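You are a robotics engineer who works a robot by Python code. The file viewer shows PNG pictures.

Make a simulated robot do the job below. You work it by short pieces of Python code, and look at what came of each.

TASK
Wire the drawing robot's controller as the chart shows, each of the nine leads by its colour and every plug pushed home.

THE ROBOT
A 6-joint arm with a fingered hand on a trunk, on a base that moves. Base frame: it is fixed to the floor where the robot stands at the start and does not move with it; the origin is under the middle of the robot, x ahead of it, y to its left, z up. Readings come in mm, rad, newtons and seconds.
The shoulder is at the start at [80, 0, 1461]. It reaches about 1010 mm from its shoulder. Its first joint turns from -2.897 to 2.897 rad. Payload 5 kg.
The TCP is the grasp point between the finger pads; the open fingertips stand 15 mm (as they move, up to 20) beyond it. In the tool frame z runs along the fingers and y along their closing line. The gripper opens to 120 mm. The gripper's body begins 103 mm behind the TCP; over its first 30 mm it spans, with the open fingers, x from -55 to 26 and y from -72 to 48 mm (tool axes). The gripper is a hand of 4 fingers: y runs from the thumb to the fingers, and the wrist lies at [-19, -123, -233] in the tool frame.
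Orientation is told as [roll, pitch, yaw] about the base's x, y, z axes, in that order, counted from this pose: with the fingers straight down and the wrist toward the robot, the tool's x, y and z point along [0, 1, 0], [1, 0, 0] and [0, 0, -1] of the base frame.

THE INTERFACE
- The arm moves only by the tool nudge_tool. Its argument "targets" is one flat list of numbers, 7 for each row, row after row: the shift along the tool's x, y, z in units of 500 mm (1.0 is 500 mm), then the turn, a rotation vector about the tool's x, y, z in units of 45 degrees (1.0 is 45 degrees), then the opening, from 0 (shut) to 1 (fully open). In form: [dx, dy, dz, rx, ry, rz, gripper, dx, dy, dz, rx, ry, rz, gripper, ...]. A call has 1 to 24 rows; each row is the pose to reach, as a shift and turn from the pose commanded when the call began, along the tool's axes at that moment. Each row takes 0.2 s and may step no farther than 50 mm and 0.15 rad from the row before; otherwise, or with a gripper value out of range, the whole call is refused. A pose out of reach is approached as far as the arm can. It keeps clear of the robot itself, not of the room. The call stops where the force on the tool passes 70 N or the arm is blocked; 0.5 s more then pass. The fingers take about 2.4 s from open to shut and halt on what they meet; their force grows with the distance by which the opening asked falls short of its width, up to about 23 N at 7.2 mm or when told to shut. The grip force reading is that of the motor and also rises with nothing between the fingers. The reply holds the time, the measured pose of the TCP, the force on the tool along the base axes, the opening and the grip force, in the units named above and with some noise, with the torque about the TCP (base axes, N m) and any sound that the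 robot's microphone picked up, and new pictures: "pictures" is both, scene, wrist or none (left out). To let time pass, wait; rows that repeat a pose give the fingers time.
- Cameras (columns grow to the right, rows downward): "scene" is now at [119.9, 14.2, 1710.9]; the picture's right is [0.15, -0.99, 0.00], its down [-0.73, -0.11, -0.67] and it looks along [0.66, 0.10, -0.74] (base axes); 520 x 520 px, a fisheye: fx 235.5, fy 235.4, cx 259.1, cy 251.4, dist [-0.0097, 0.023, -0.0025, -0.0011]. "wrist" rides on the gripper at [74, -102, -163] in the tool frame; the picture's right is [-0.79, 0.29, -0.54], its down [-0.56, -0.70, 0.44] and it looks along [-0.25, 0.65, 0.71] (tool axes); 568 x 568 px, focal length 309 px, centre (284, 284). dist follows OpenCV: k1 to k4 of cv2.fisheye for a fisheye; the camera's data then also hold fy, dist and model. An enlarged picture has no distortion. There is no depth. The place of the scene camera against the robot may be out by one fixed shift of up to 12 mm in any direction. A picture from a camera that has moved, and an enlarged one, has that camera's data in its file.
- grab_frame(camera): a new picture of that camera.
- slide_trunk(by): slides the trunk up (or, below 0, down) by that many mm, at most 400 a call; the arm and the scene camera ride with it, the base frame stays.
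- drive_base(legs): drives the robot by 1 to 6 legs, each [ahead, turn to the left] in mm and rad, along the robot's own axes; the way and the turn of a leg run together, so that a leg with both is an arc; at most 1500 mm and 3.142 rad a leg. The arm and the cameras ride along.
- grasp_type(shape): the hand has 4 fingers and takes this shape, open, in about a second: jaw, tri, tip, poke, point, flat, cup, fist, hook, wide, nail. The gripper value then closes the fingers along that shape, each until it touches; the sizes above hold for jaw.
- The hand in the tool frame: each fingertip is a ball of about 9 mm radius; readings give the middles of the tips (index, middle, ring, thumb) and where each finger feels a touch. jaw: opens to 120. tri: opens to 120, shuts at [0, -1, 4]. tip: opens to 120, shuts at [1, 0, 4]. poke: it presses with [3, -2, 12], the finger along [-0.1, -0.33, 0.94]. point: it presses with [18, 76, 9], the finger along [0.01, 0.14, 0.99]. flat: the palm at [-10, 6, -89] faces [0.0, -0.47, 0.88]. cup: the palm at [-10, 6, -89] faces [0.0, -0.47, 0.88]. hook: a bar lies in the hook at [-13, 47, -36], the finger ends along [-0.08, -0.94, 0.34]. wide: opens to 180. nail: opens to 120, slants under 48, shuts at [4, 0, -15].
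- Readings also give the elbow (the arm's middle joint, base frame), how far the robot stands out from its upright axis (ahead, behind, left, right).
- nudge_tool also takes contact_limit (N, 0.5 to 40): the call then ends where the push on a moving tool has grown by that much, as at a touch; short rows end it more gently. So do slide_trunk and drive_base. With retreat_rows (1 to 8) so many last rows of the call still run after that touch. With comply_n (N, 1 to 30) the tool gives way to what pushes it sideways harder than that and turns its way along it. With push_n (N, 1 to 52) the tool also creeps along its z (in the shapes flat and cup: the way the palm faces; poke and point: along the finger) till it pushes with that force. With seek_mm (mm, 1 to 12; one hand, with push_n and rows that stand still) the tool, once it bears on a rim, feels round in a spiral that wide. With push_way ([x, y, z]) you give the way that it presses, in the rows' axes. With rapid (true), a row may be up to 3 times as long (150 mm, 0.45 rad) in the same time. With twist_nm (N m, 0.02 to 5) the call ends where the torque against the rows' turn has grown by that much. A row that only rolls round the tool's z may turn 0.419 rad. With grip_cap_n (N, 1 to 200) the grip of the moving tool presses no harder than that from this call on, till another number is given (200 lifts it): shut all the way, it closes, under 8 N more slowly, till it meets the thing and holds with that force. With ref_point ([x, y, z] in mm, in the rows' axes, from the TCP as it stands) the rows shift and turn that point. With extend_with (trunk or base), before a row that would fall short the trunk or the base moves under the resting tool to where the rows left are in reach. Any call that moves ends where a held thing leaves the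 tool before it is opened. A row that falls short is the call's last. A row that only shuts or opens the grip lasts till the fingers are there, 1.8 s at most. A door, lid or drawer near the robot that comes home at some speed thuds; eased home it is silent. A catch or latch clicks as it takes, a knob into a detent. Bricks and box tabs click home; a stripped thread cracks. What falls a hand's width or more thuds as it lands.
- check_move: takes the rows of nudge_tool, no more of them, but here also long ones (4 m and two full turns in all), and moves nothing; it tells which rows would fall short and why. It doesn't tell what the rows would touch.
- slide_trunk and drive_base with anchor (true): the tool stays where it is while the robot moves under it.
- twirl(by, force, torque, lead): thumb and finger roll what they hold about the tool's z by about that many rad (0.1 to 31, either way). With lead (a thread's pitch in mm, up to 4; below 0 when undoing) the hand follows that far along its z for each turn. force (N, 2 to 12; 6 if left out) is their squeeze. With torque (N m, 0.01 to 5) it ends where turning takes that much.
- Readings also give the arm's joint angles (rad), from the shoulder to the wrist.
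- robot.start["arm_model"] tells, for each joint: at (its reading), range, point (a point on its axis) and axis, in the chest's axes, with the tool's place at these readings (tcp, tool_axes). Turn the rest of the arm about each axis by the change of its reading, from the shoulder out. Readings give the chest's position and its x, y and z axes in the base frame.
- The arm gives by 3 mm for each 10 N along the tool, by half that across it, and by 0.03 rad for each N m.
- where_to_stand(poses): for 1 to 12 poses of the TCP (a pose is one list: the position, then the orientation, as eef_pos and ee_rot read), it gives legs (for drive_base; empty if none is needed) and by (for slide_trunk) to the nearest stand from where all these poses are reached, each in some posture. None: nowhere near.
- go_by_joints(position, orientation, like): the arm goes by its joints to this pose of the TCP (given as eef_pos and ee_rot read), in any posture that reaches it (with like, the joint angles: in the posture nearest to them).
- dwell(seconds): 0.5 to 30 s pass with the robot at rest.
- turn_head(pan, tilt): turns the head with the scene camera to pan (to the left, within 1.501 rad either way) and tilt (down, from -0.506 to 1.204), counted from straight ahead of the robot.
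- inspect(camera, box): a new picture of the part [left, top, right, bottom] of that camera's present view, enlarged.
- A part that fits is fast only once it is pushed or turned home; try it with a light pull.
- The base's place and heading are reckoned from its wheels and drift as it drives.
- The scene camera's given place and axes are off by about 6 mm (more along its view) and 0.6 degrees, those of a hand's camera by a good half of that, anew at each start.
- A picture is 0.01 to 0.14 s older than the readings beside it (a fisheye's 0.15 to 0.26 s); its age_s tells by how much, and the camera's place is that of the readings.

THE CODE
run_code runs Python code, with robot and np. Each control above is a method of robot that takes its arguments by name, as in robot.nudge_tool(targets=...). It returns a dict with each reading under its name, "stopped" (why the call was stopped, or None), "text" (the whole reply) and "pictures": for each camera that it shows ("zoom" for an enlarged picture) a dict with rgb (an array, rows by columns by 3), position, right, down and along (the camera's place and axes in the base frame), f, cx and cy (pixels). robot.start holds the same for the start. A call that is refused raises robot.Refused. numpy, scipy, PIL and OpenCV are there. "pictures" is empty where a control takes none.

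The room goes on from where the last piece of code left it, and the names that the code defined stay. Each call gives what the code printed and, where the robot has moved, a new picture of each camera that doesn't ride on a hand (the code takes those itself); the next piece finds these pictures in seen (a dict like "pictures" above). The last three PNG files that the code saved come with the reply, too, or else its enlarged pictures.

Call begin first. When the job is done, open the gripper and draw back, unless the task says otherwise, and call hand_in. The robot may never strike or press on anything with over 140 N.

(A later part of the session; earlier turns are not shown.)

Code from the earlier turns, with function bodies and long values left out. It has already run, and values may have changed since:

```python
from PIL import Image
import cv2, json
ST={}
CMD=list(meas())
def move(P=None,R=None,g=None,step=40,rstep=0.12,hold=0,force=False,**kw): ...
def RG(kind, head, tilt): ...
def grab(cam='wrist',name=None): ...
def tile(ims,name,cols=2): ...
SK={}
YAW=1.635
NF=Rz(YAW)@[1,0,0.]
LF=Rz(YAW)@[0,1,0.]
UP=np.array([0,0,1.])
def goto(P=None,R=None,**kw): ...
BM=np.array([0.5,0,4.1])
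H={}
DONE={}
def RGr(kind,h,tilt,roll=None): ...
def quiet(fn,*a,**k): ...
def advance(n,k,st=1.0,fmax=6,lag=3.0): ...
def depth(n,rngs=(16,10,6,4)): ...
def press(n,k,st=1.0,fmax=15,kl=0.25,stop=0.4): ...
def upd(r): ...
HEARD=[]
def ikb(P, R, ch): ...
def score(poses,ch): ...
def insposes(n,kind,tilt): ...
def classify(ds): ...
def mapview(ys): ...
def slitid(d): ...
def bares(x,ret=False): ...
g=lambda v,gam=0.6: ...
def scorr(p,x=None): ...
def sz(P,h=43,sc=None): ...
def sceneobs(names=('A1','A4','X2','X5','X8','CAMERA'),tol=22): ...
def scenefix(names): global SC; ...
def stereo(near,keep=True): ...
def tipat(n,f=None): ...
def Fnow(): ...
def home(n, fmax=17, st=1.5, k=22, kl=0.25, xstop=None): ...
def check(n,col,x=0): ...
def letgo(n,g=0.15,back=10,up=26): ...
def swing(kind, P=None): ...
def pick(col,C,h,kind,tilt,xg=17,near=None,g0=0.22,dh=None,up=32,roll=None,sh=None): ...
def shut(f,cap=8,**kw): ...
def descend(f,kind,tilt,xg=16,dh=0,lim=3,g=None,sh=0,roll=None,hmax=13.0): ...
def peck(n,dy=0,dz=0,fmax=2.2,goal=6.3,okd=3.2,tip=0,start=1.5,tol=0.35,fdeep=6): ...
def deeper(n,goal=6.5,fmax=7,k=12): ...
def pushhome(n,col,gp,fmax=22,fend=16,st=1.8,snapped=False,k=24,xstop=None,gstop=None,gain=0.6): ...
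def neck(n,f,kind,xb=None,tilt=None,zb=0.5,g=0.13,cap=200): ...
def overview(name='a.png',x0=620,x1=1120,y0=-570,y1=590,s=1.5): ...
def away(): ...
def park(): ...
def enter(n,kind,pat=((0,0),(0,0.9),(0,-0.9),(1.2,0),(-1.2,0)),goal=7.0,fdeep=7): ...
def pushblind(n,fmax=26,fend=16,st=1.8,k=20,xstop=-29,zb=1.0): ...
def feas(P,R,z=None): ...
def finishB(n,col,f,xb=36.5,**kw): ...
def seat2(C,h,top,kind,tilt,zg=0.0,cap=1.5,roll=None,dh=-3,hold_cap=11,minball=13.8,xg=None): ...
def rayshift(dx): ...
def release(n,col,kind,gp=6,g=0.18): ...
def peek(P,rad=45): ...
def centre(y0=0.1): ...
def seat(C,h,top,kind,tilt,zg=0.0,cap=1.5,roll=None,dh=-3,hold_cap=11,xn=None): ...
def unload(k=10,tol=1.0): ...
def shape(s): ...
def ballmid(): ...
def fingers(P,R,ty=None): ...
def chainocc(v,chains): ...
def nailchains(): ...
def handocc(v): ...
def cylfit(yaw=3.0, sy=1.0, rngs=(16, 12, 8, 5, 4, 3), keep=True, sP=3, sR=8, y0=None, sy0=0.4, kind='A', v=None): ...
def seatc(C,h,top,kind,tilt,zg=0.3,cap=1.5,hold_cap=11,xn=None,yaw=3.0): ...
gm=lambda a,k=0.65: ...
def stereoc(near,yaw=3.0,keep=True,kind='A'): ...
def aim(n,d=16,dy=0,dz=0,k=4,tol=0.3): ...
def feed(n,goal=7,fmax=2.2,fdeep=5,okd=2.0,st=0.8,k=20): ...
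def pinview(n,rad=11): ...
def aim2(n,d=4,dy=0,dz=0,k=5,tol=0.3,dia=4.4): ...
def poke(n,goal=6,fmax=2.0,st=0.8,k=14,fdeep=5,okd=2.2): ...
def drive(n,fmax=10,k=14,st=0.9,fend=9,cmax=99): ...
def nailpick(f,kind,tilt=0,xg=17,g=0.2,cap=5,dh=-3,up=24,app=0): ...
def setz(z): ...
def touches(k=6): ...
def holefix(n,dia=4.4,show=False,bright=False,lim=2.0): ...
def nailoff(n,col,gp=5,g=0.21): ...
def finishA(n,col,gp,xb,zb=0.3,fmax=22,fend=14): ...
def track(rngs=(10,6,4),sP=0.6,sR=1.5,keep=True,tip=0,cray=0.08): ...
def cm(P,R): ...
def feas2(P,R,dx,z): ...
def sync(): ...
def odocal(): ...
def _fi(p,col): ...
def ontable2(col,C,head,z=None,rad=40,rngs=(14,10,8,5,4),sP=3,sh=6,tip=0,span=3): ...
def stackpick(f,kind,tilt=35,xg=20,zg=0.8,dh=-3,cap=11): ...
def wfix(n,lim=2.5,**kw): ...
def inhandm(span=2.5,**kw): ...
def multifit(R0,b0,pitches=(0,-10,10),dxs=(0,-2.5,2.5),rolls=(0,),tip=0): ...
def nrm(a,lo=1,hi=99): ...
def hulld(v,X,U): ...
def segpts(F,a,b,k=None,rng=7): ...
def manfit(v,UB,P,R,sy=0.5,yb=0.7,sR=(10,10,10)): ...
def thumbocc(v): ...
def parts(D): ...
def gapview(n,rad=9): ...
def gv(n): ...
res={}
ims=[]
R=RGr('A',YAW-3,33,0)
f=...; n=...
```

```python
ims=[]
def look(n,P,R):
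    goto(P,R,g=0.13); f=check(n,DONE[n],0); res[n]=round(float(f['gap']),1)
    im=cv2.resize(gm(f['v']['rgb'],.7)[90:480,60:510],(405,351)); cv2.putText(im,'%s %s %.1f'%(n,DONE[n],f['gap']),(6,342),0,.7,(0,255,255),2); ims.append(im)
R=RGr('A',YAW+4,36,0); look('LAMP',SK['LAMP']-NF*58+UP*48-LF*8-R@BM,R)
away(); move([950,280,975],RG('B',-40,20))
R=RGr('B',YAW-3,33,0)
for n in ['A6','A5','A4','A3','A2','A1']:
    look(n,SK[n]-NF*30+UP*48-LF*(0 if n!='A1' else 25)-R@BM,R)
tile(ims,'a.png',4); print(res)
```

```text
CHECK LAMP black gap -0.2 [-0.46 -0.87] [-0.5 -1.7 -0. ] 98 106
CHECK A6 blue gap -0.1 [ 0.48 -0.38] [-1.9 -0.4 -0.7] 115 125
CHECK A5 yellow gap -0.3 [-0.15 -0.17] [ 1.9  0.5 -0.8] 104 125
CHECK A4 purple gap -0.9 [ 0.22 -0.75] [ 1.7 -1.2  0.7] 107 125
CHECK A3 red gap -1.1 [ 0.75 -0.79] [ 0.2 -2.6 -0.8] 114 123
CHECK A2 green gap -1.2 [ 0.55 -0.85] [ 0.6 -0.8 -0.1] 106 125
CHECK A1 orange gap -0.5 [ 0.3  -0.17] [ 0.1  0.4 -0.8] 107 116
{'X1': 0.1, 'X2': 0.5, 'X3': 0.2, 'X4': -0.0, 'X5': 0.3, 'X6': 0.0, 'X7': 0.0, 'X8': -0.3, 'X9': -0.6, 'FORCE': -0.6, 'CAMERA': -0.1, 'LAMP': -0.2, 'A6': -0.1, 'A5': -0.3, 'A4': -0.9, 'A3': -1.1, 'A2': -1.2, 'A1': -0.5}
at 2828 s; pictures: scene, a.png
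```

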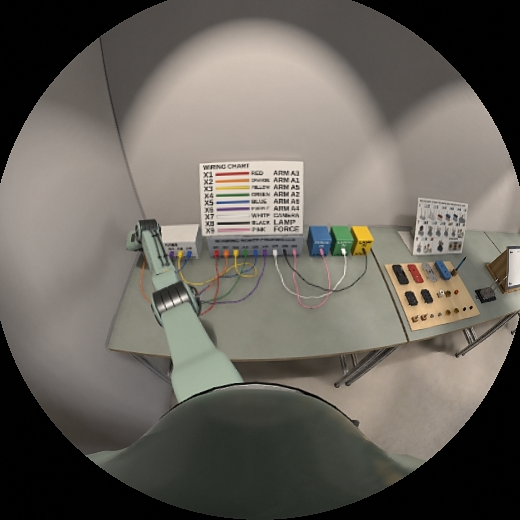

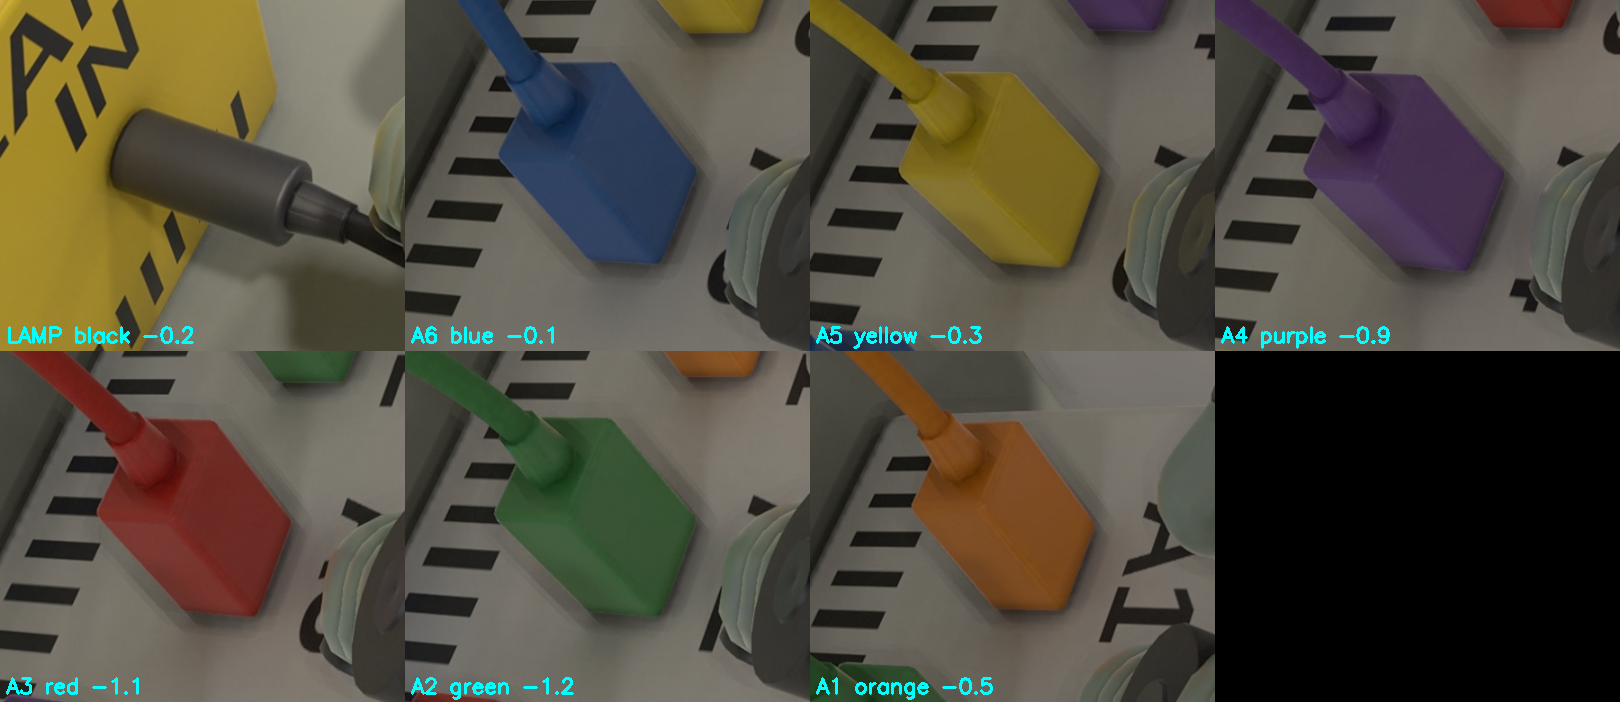

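```python
move(CMD[0]+[-30,-30,15]); away(); n='X4'; R=RGr('A',YAW-2,33,-2)
goto(SK[n]-NF*55+UP*50-R@BM,R,g=0.13); move(SK[n]-NF*56+UP*28-R@BM,R,step=8,hold=3); sync(); f=check(n,'green',0)
neck(n,f,'A',xb=36.5,zb=0.8); h0=len(HEARD)
for i in range(8):
    move(CMD[0]-NF*0.8,hold=4,force=True); F=Fnow(); print(F,ST.get('touch'))
    if F[0]>4.5: break
sync(); f=check(n,'green',0); tile([gm(f['im'],.7)],'a.png',1)
```

```text
CHECK X4 green gap -0.1 [0.29 0.08] [ 0.4 -0.2  0.7] 127 138
neck [1.7, 8.9, 5.7] [-0.1, -11.7, 4.2] [[2.4, 2.7, 5.4], None, None, [0.9, -3.0, 5.0]] [-0.89  0.05  0.14] 9.8
[-1.1   0.34  0.4 ] [[4.0, 4.3, 5.9], None, None, [1.0, -2.7, 4.4]]
[ 1.53 -0.36  0.3 ] [[3.5, 2.9, 5.6], None, None, [0.8, -2.4, 4.4]]
[ 1.77 -0.35  0.42] [[2.7, 3.1, 5.5], None, None, [1.6, -2.4, 4.0]]
[ 3.43 -0.35  0.62] [[2.9, 2.1, 6.0], None, None, [2.0, -3.5, 5.6]]
[ 0.56 -0.18  0.21] [[4.0, -1.2, 4.8], None, None, [2.7, -6.6, 6.6]]
[ 0.35 -0.64 -0.14] [[3.8, -1.3, 5.4], None, None, [1.8, -6.5, 7.1]]
[ 2.35 -1.16  0.04] [[4.1, -0.7, 5.0], None, None, [2.8, -5.3, 6.6]]
[ 4.87 -0.98  0.05] [[4.4, -0.9, 5.1], None, None, [3.8, -5.0, 6.8]]
CHECK X4 green gap 0.4 [0.49 0.31] [-2.8  0.1 -0.2] 120 140
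at 2852 s; pictures: scene, a.png
```

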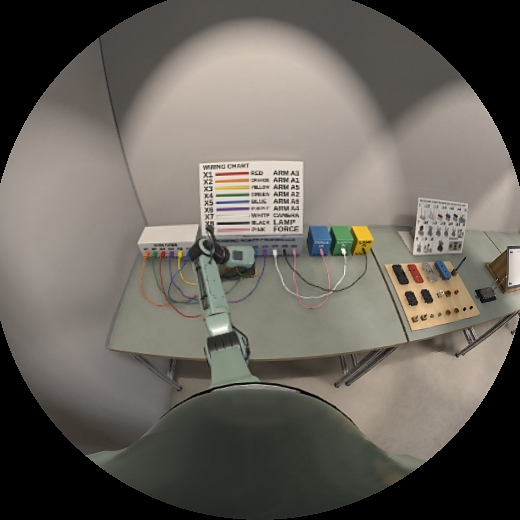

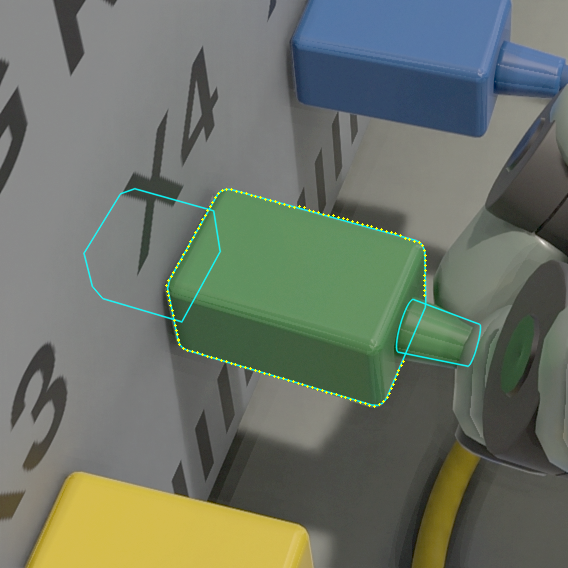

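```python
unload(); move(g=0.13,hold=5,force=True); move(CMD[0]+UP*16,step=5,hold=2,force=True); sync(); f=check(n,'green',0)
neck(n,f,'A',xb=36.5,zb=0.8); s,f2=pushhome(n,'green',0,fmax=18,fend=13,st=1.5,snapped=True); letgo(n); f=check(n,'green',0); tile([gm(f2['im'],.7),gm(f['im'],.7)],'a.png'); print(HEARD[-2:])
```

```text
unloaded [0.59, -0.31, 0.4]
CHECK X4 green gap 0.4 [-0.2   0.36] [ 0.7 -1.6 -0.1] 102 127
neck [2.8, 7.0, 4.8] [-0.9, -10.1, 3.4] [[2.8, 2.3, 5.5], None, None, [1.0, -4.6, 3.1]] [-1.88  0.08 -0.02] 20.6
  gap 0.4 [ 2.8 -1.  -0.3] ball [-37.   -3.1   0.2] F [-5.64 -1.15 -0.07] 108 [1, 0, 0, 1]
  gap 0.3 [ 2.1 -0.7  0.2] ball [-36.9  -2.3   0.4] F [-7.63 -1.89 -0.18] 99 [1, 0, 0, 1]
  gap -0.0 [ 1.3 -0.1  0.3] ball [-36.4  -1.6  -0.4] F [-9.58 -2.42 -0.19] 103 [1, 0, 0, 1]
  gap -0.1 [0.8 0.  0.2] ball [-36.1  -1.1  -0.3] F [-11.82  -2.82   0.1 ] 101 [1, 0, 0, 1]
  gap -0.2 [ 0.6 -0.1  0.1] ball [-35.8  -0.8  -0.1] F [-14.33  -2.65   0.23] 98 [1, 0, 0, 1]
unloaded [0.63, -0.61, -0.04]
CHECK X4 green gap 0.0 [0.46 0.47] [ 0.5 -1.   0.5] 128 141
[(2633.0, 'snap'), (2786.0, 'snap')]
at 2872 s; pictures: scene, a.png
```

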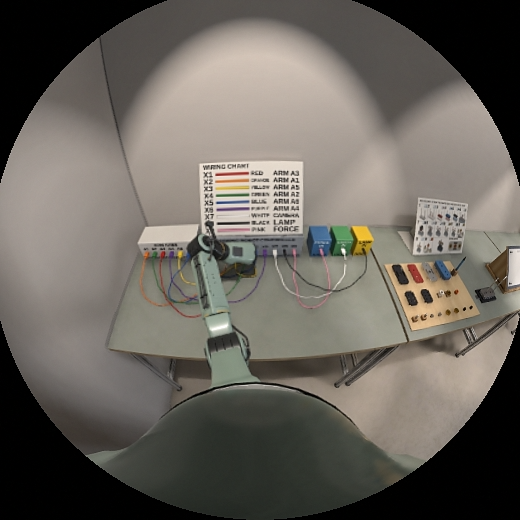

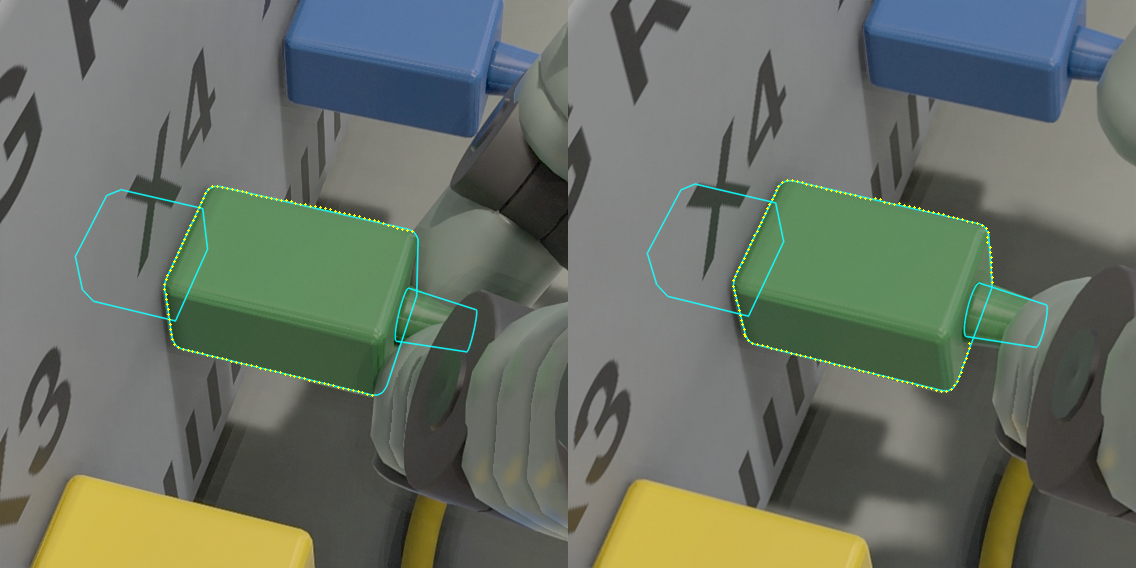

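```python
move(CMD[0]+[-20,0,25],step=10); away(); move([800,-470,1090],RG('A',60,20),hold=1); move(g=1.0,hold=12); sync()
r=upd(robot.dwell(seconds=2)); print(r['eef_pos'],r['finger_gap'],r['contact_force'],HEARD[-1])
overview(x0=600,x1=1160)
z=robot.inspect(camera='scene',box=[130,150,390,330])['pictures']['zoom']['rgb']; Image.fromarray(np.asarray(z).astype(np.uint8)).resize((1040,int(1040*z.shape[0]/z.shape[1])),Image.LANCZOS).save('b.png')
z=robot.inspect(camera='scene',box=[192,155,312,275])['pictures']['zoom']['rgb']; Image.fromarray(np.asarray(z).astype(np.uint8)).resize((900,900),Image.LANCZOS).save('c.png')
```

```text
[800.2, -471.0, 1089.3] 109.7 [0.2, 0.2, 0.0] (2786.0, 'snap')
at 2893 s; pictures: scene, a.png, b.png, c.png
```

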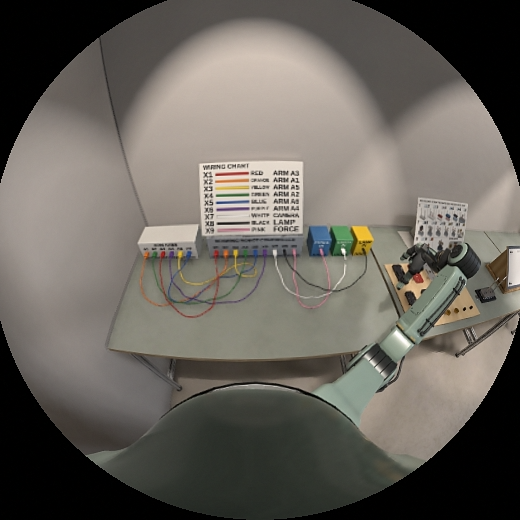

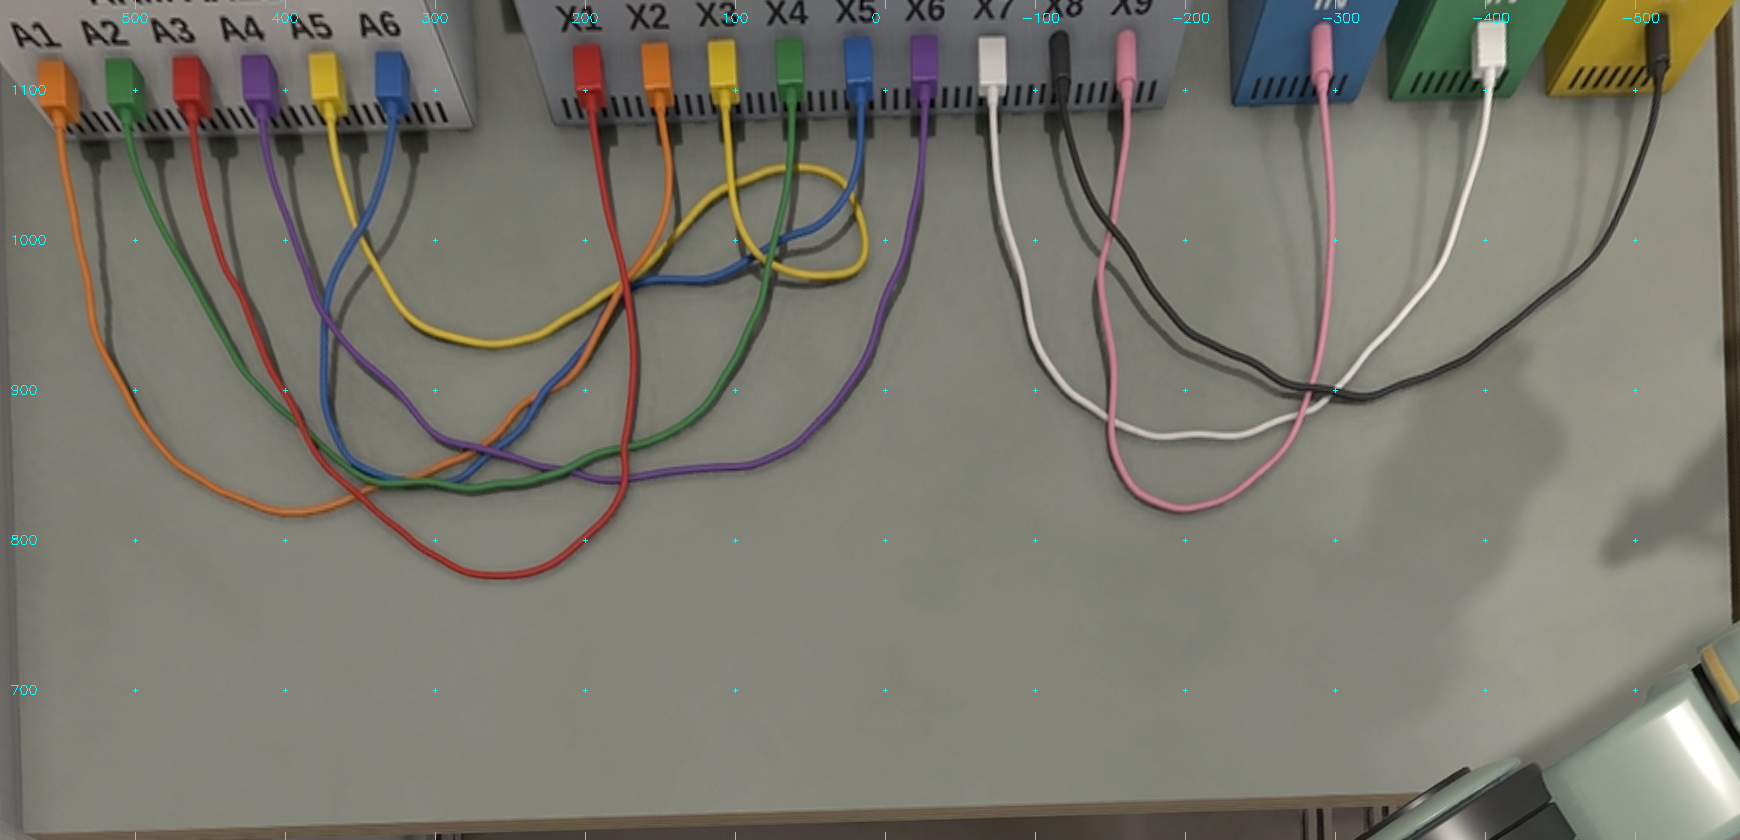

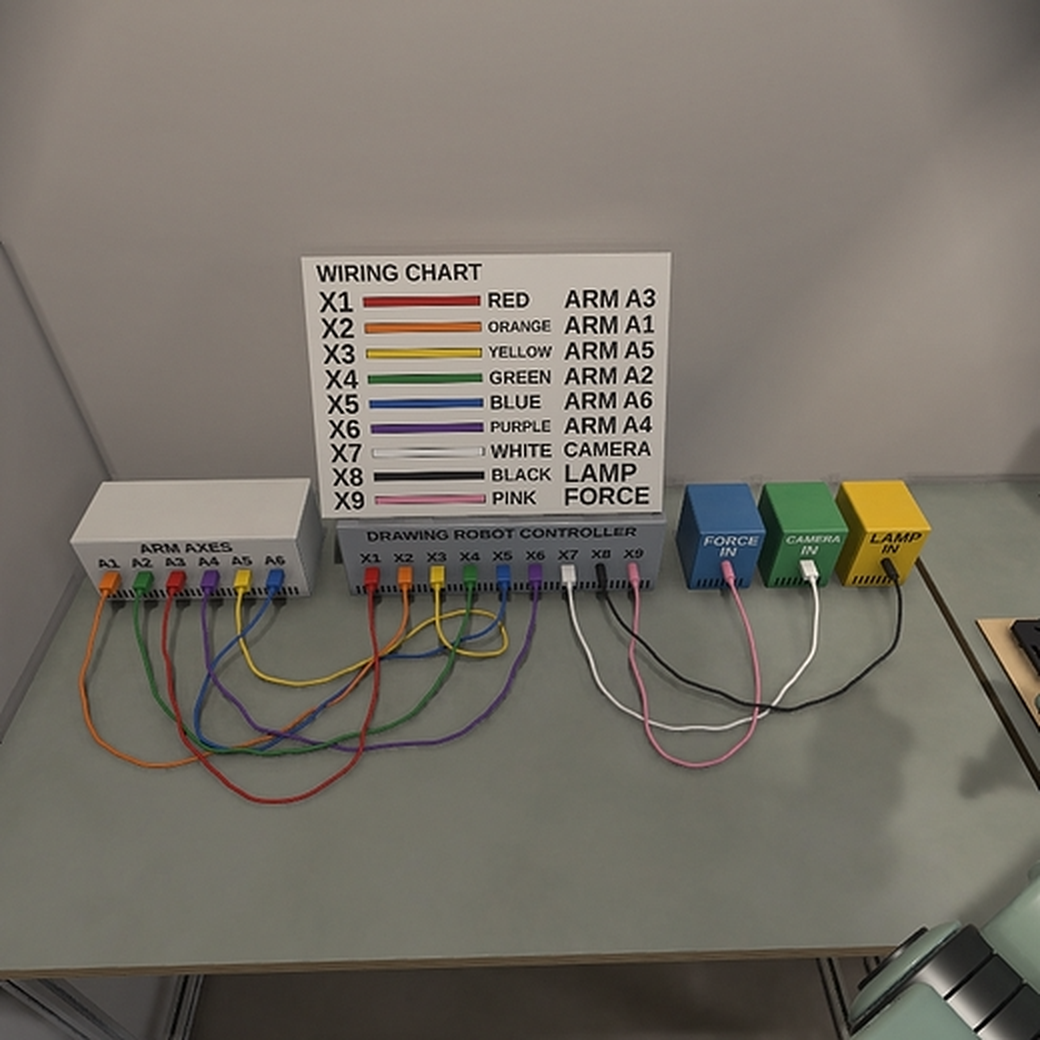

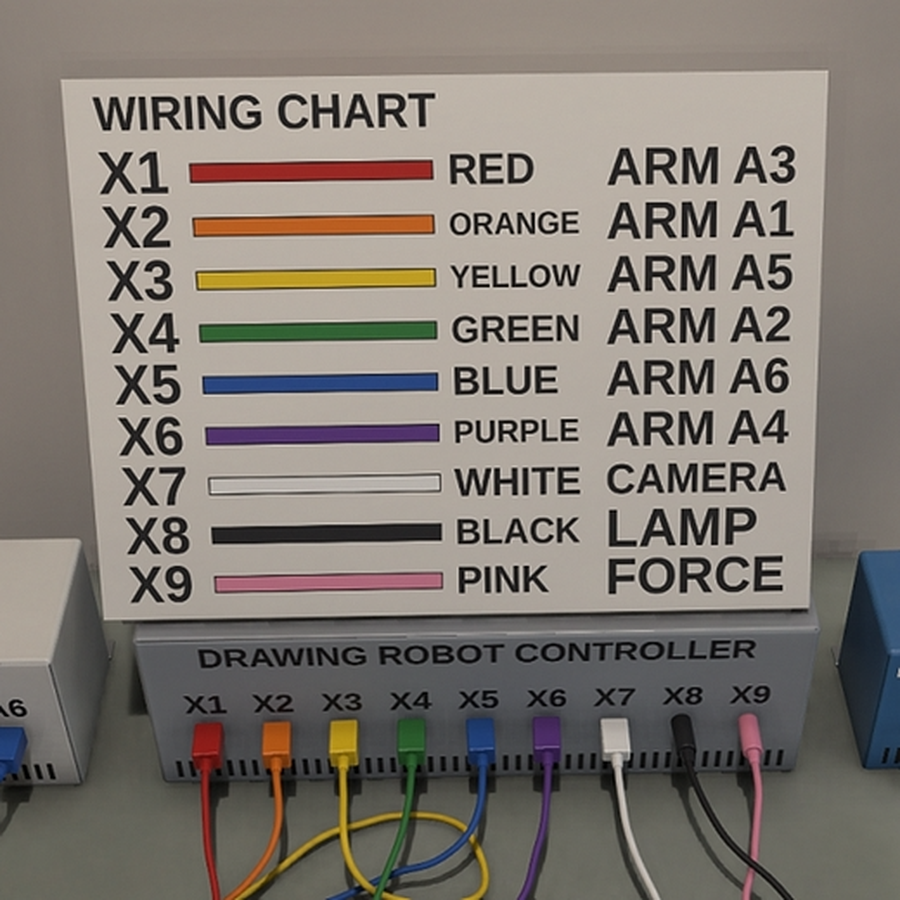

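Request:
hand_in()

```text
Handed in.
```

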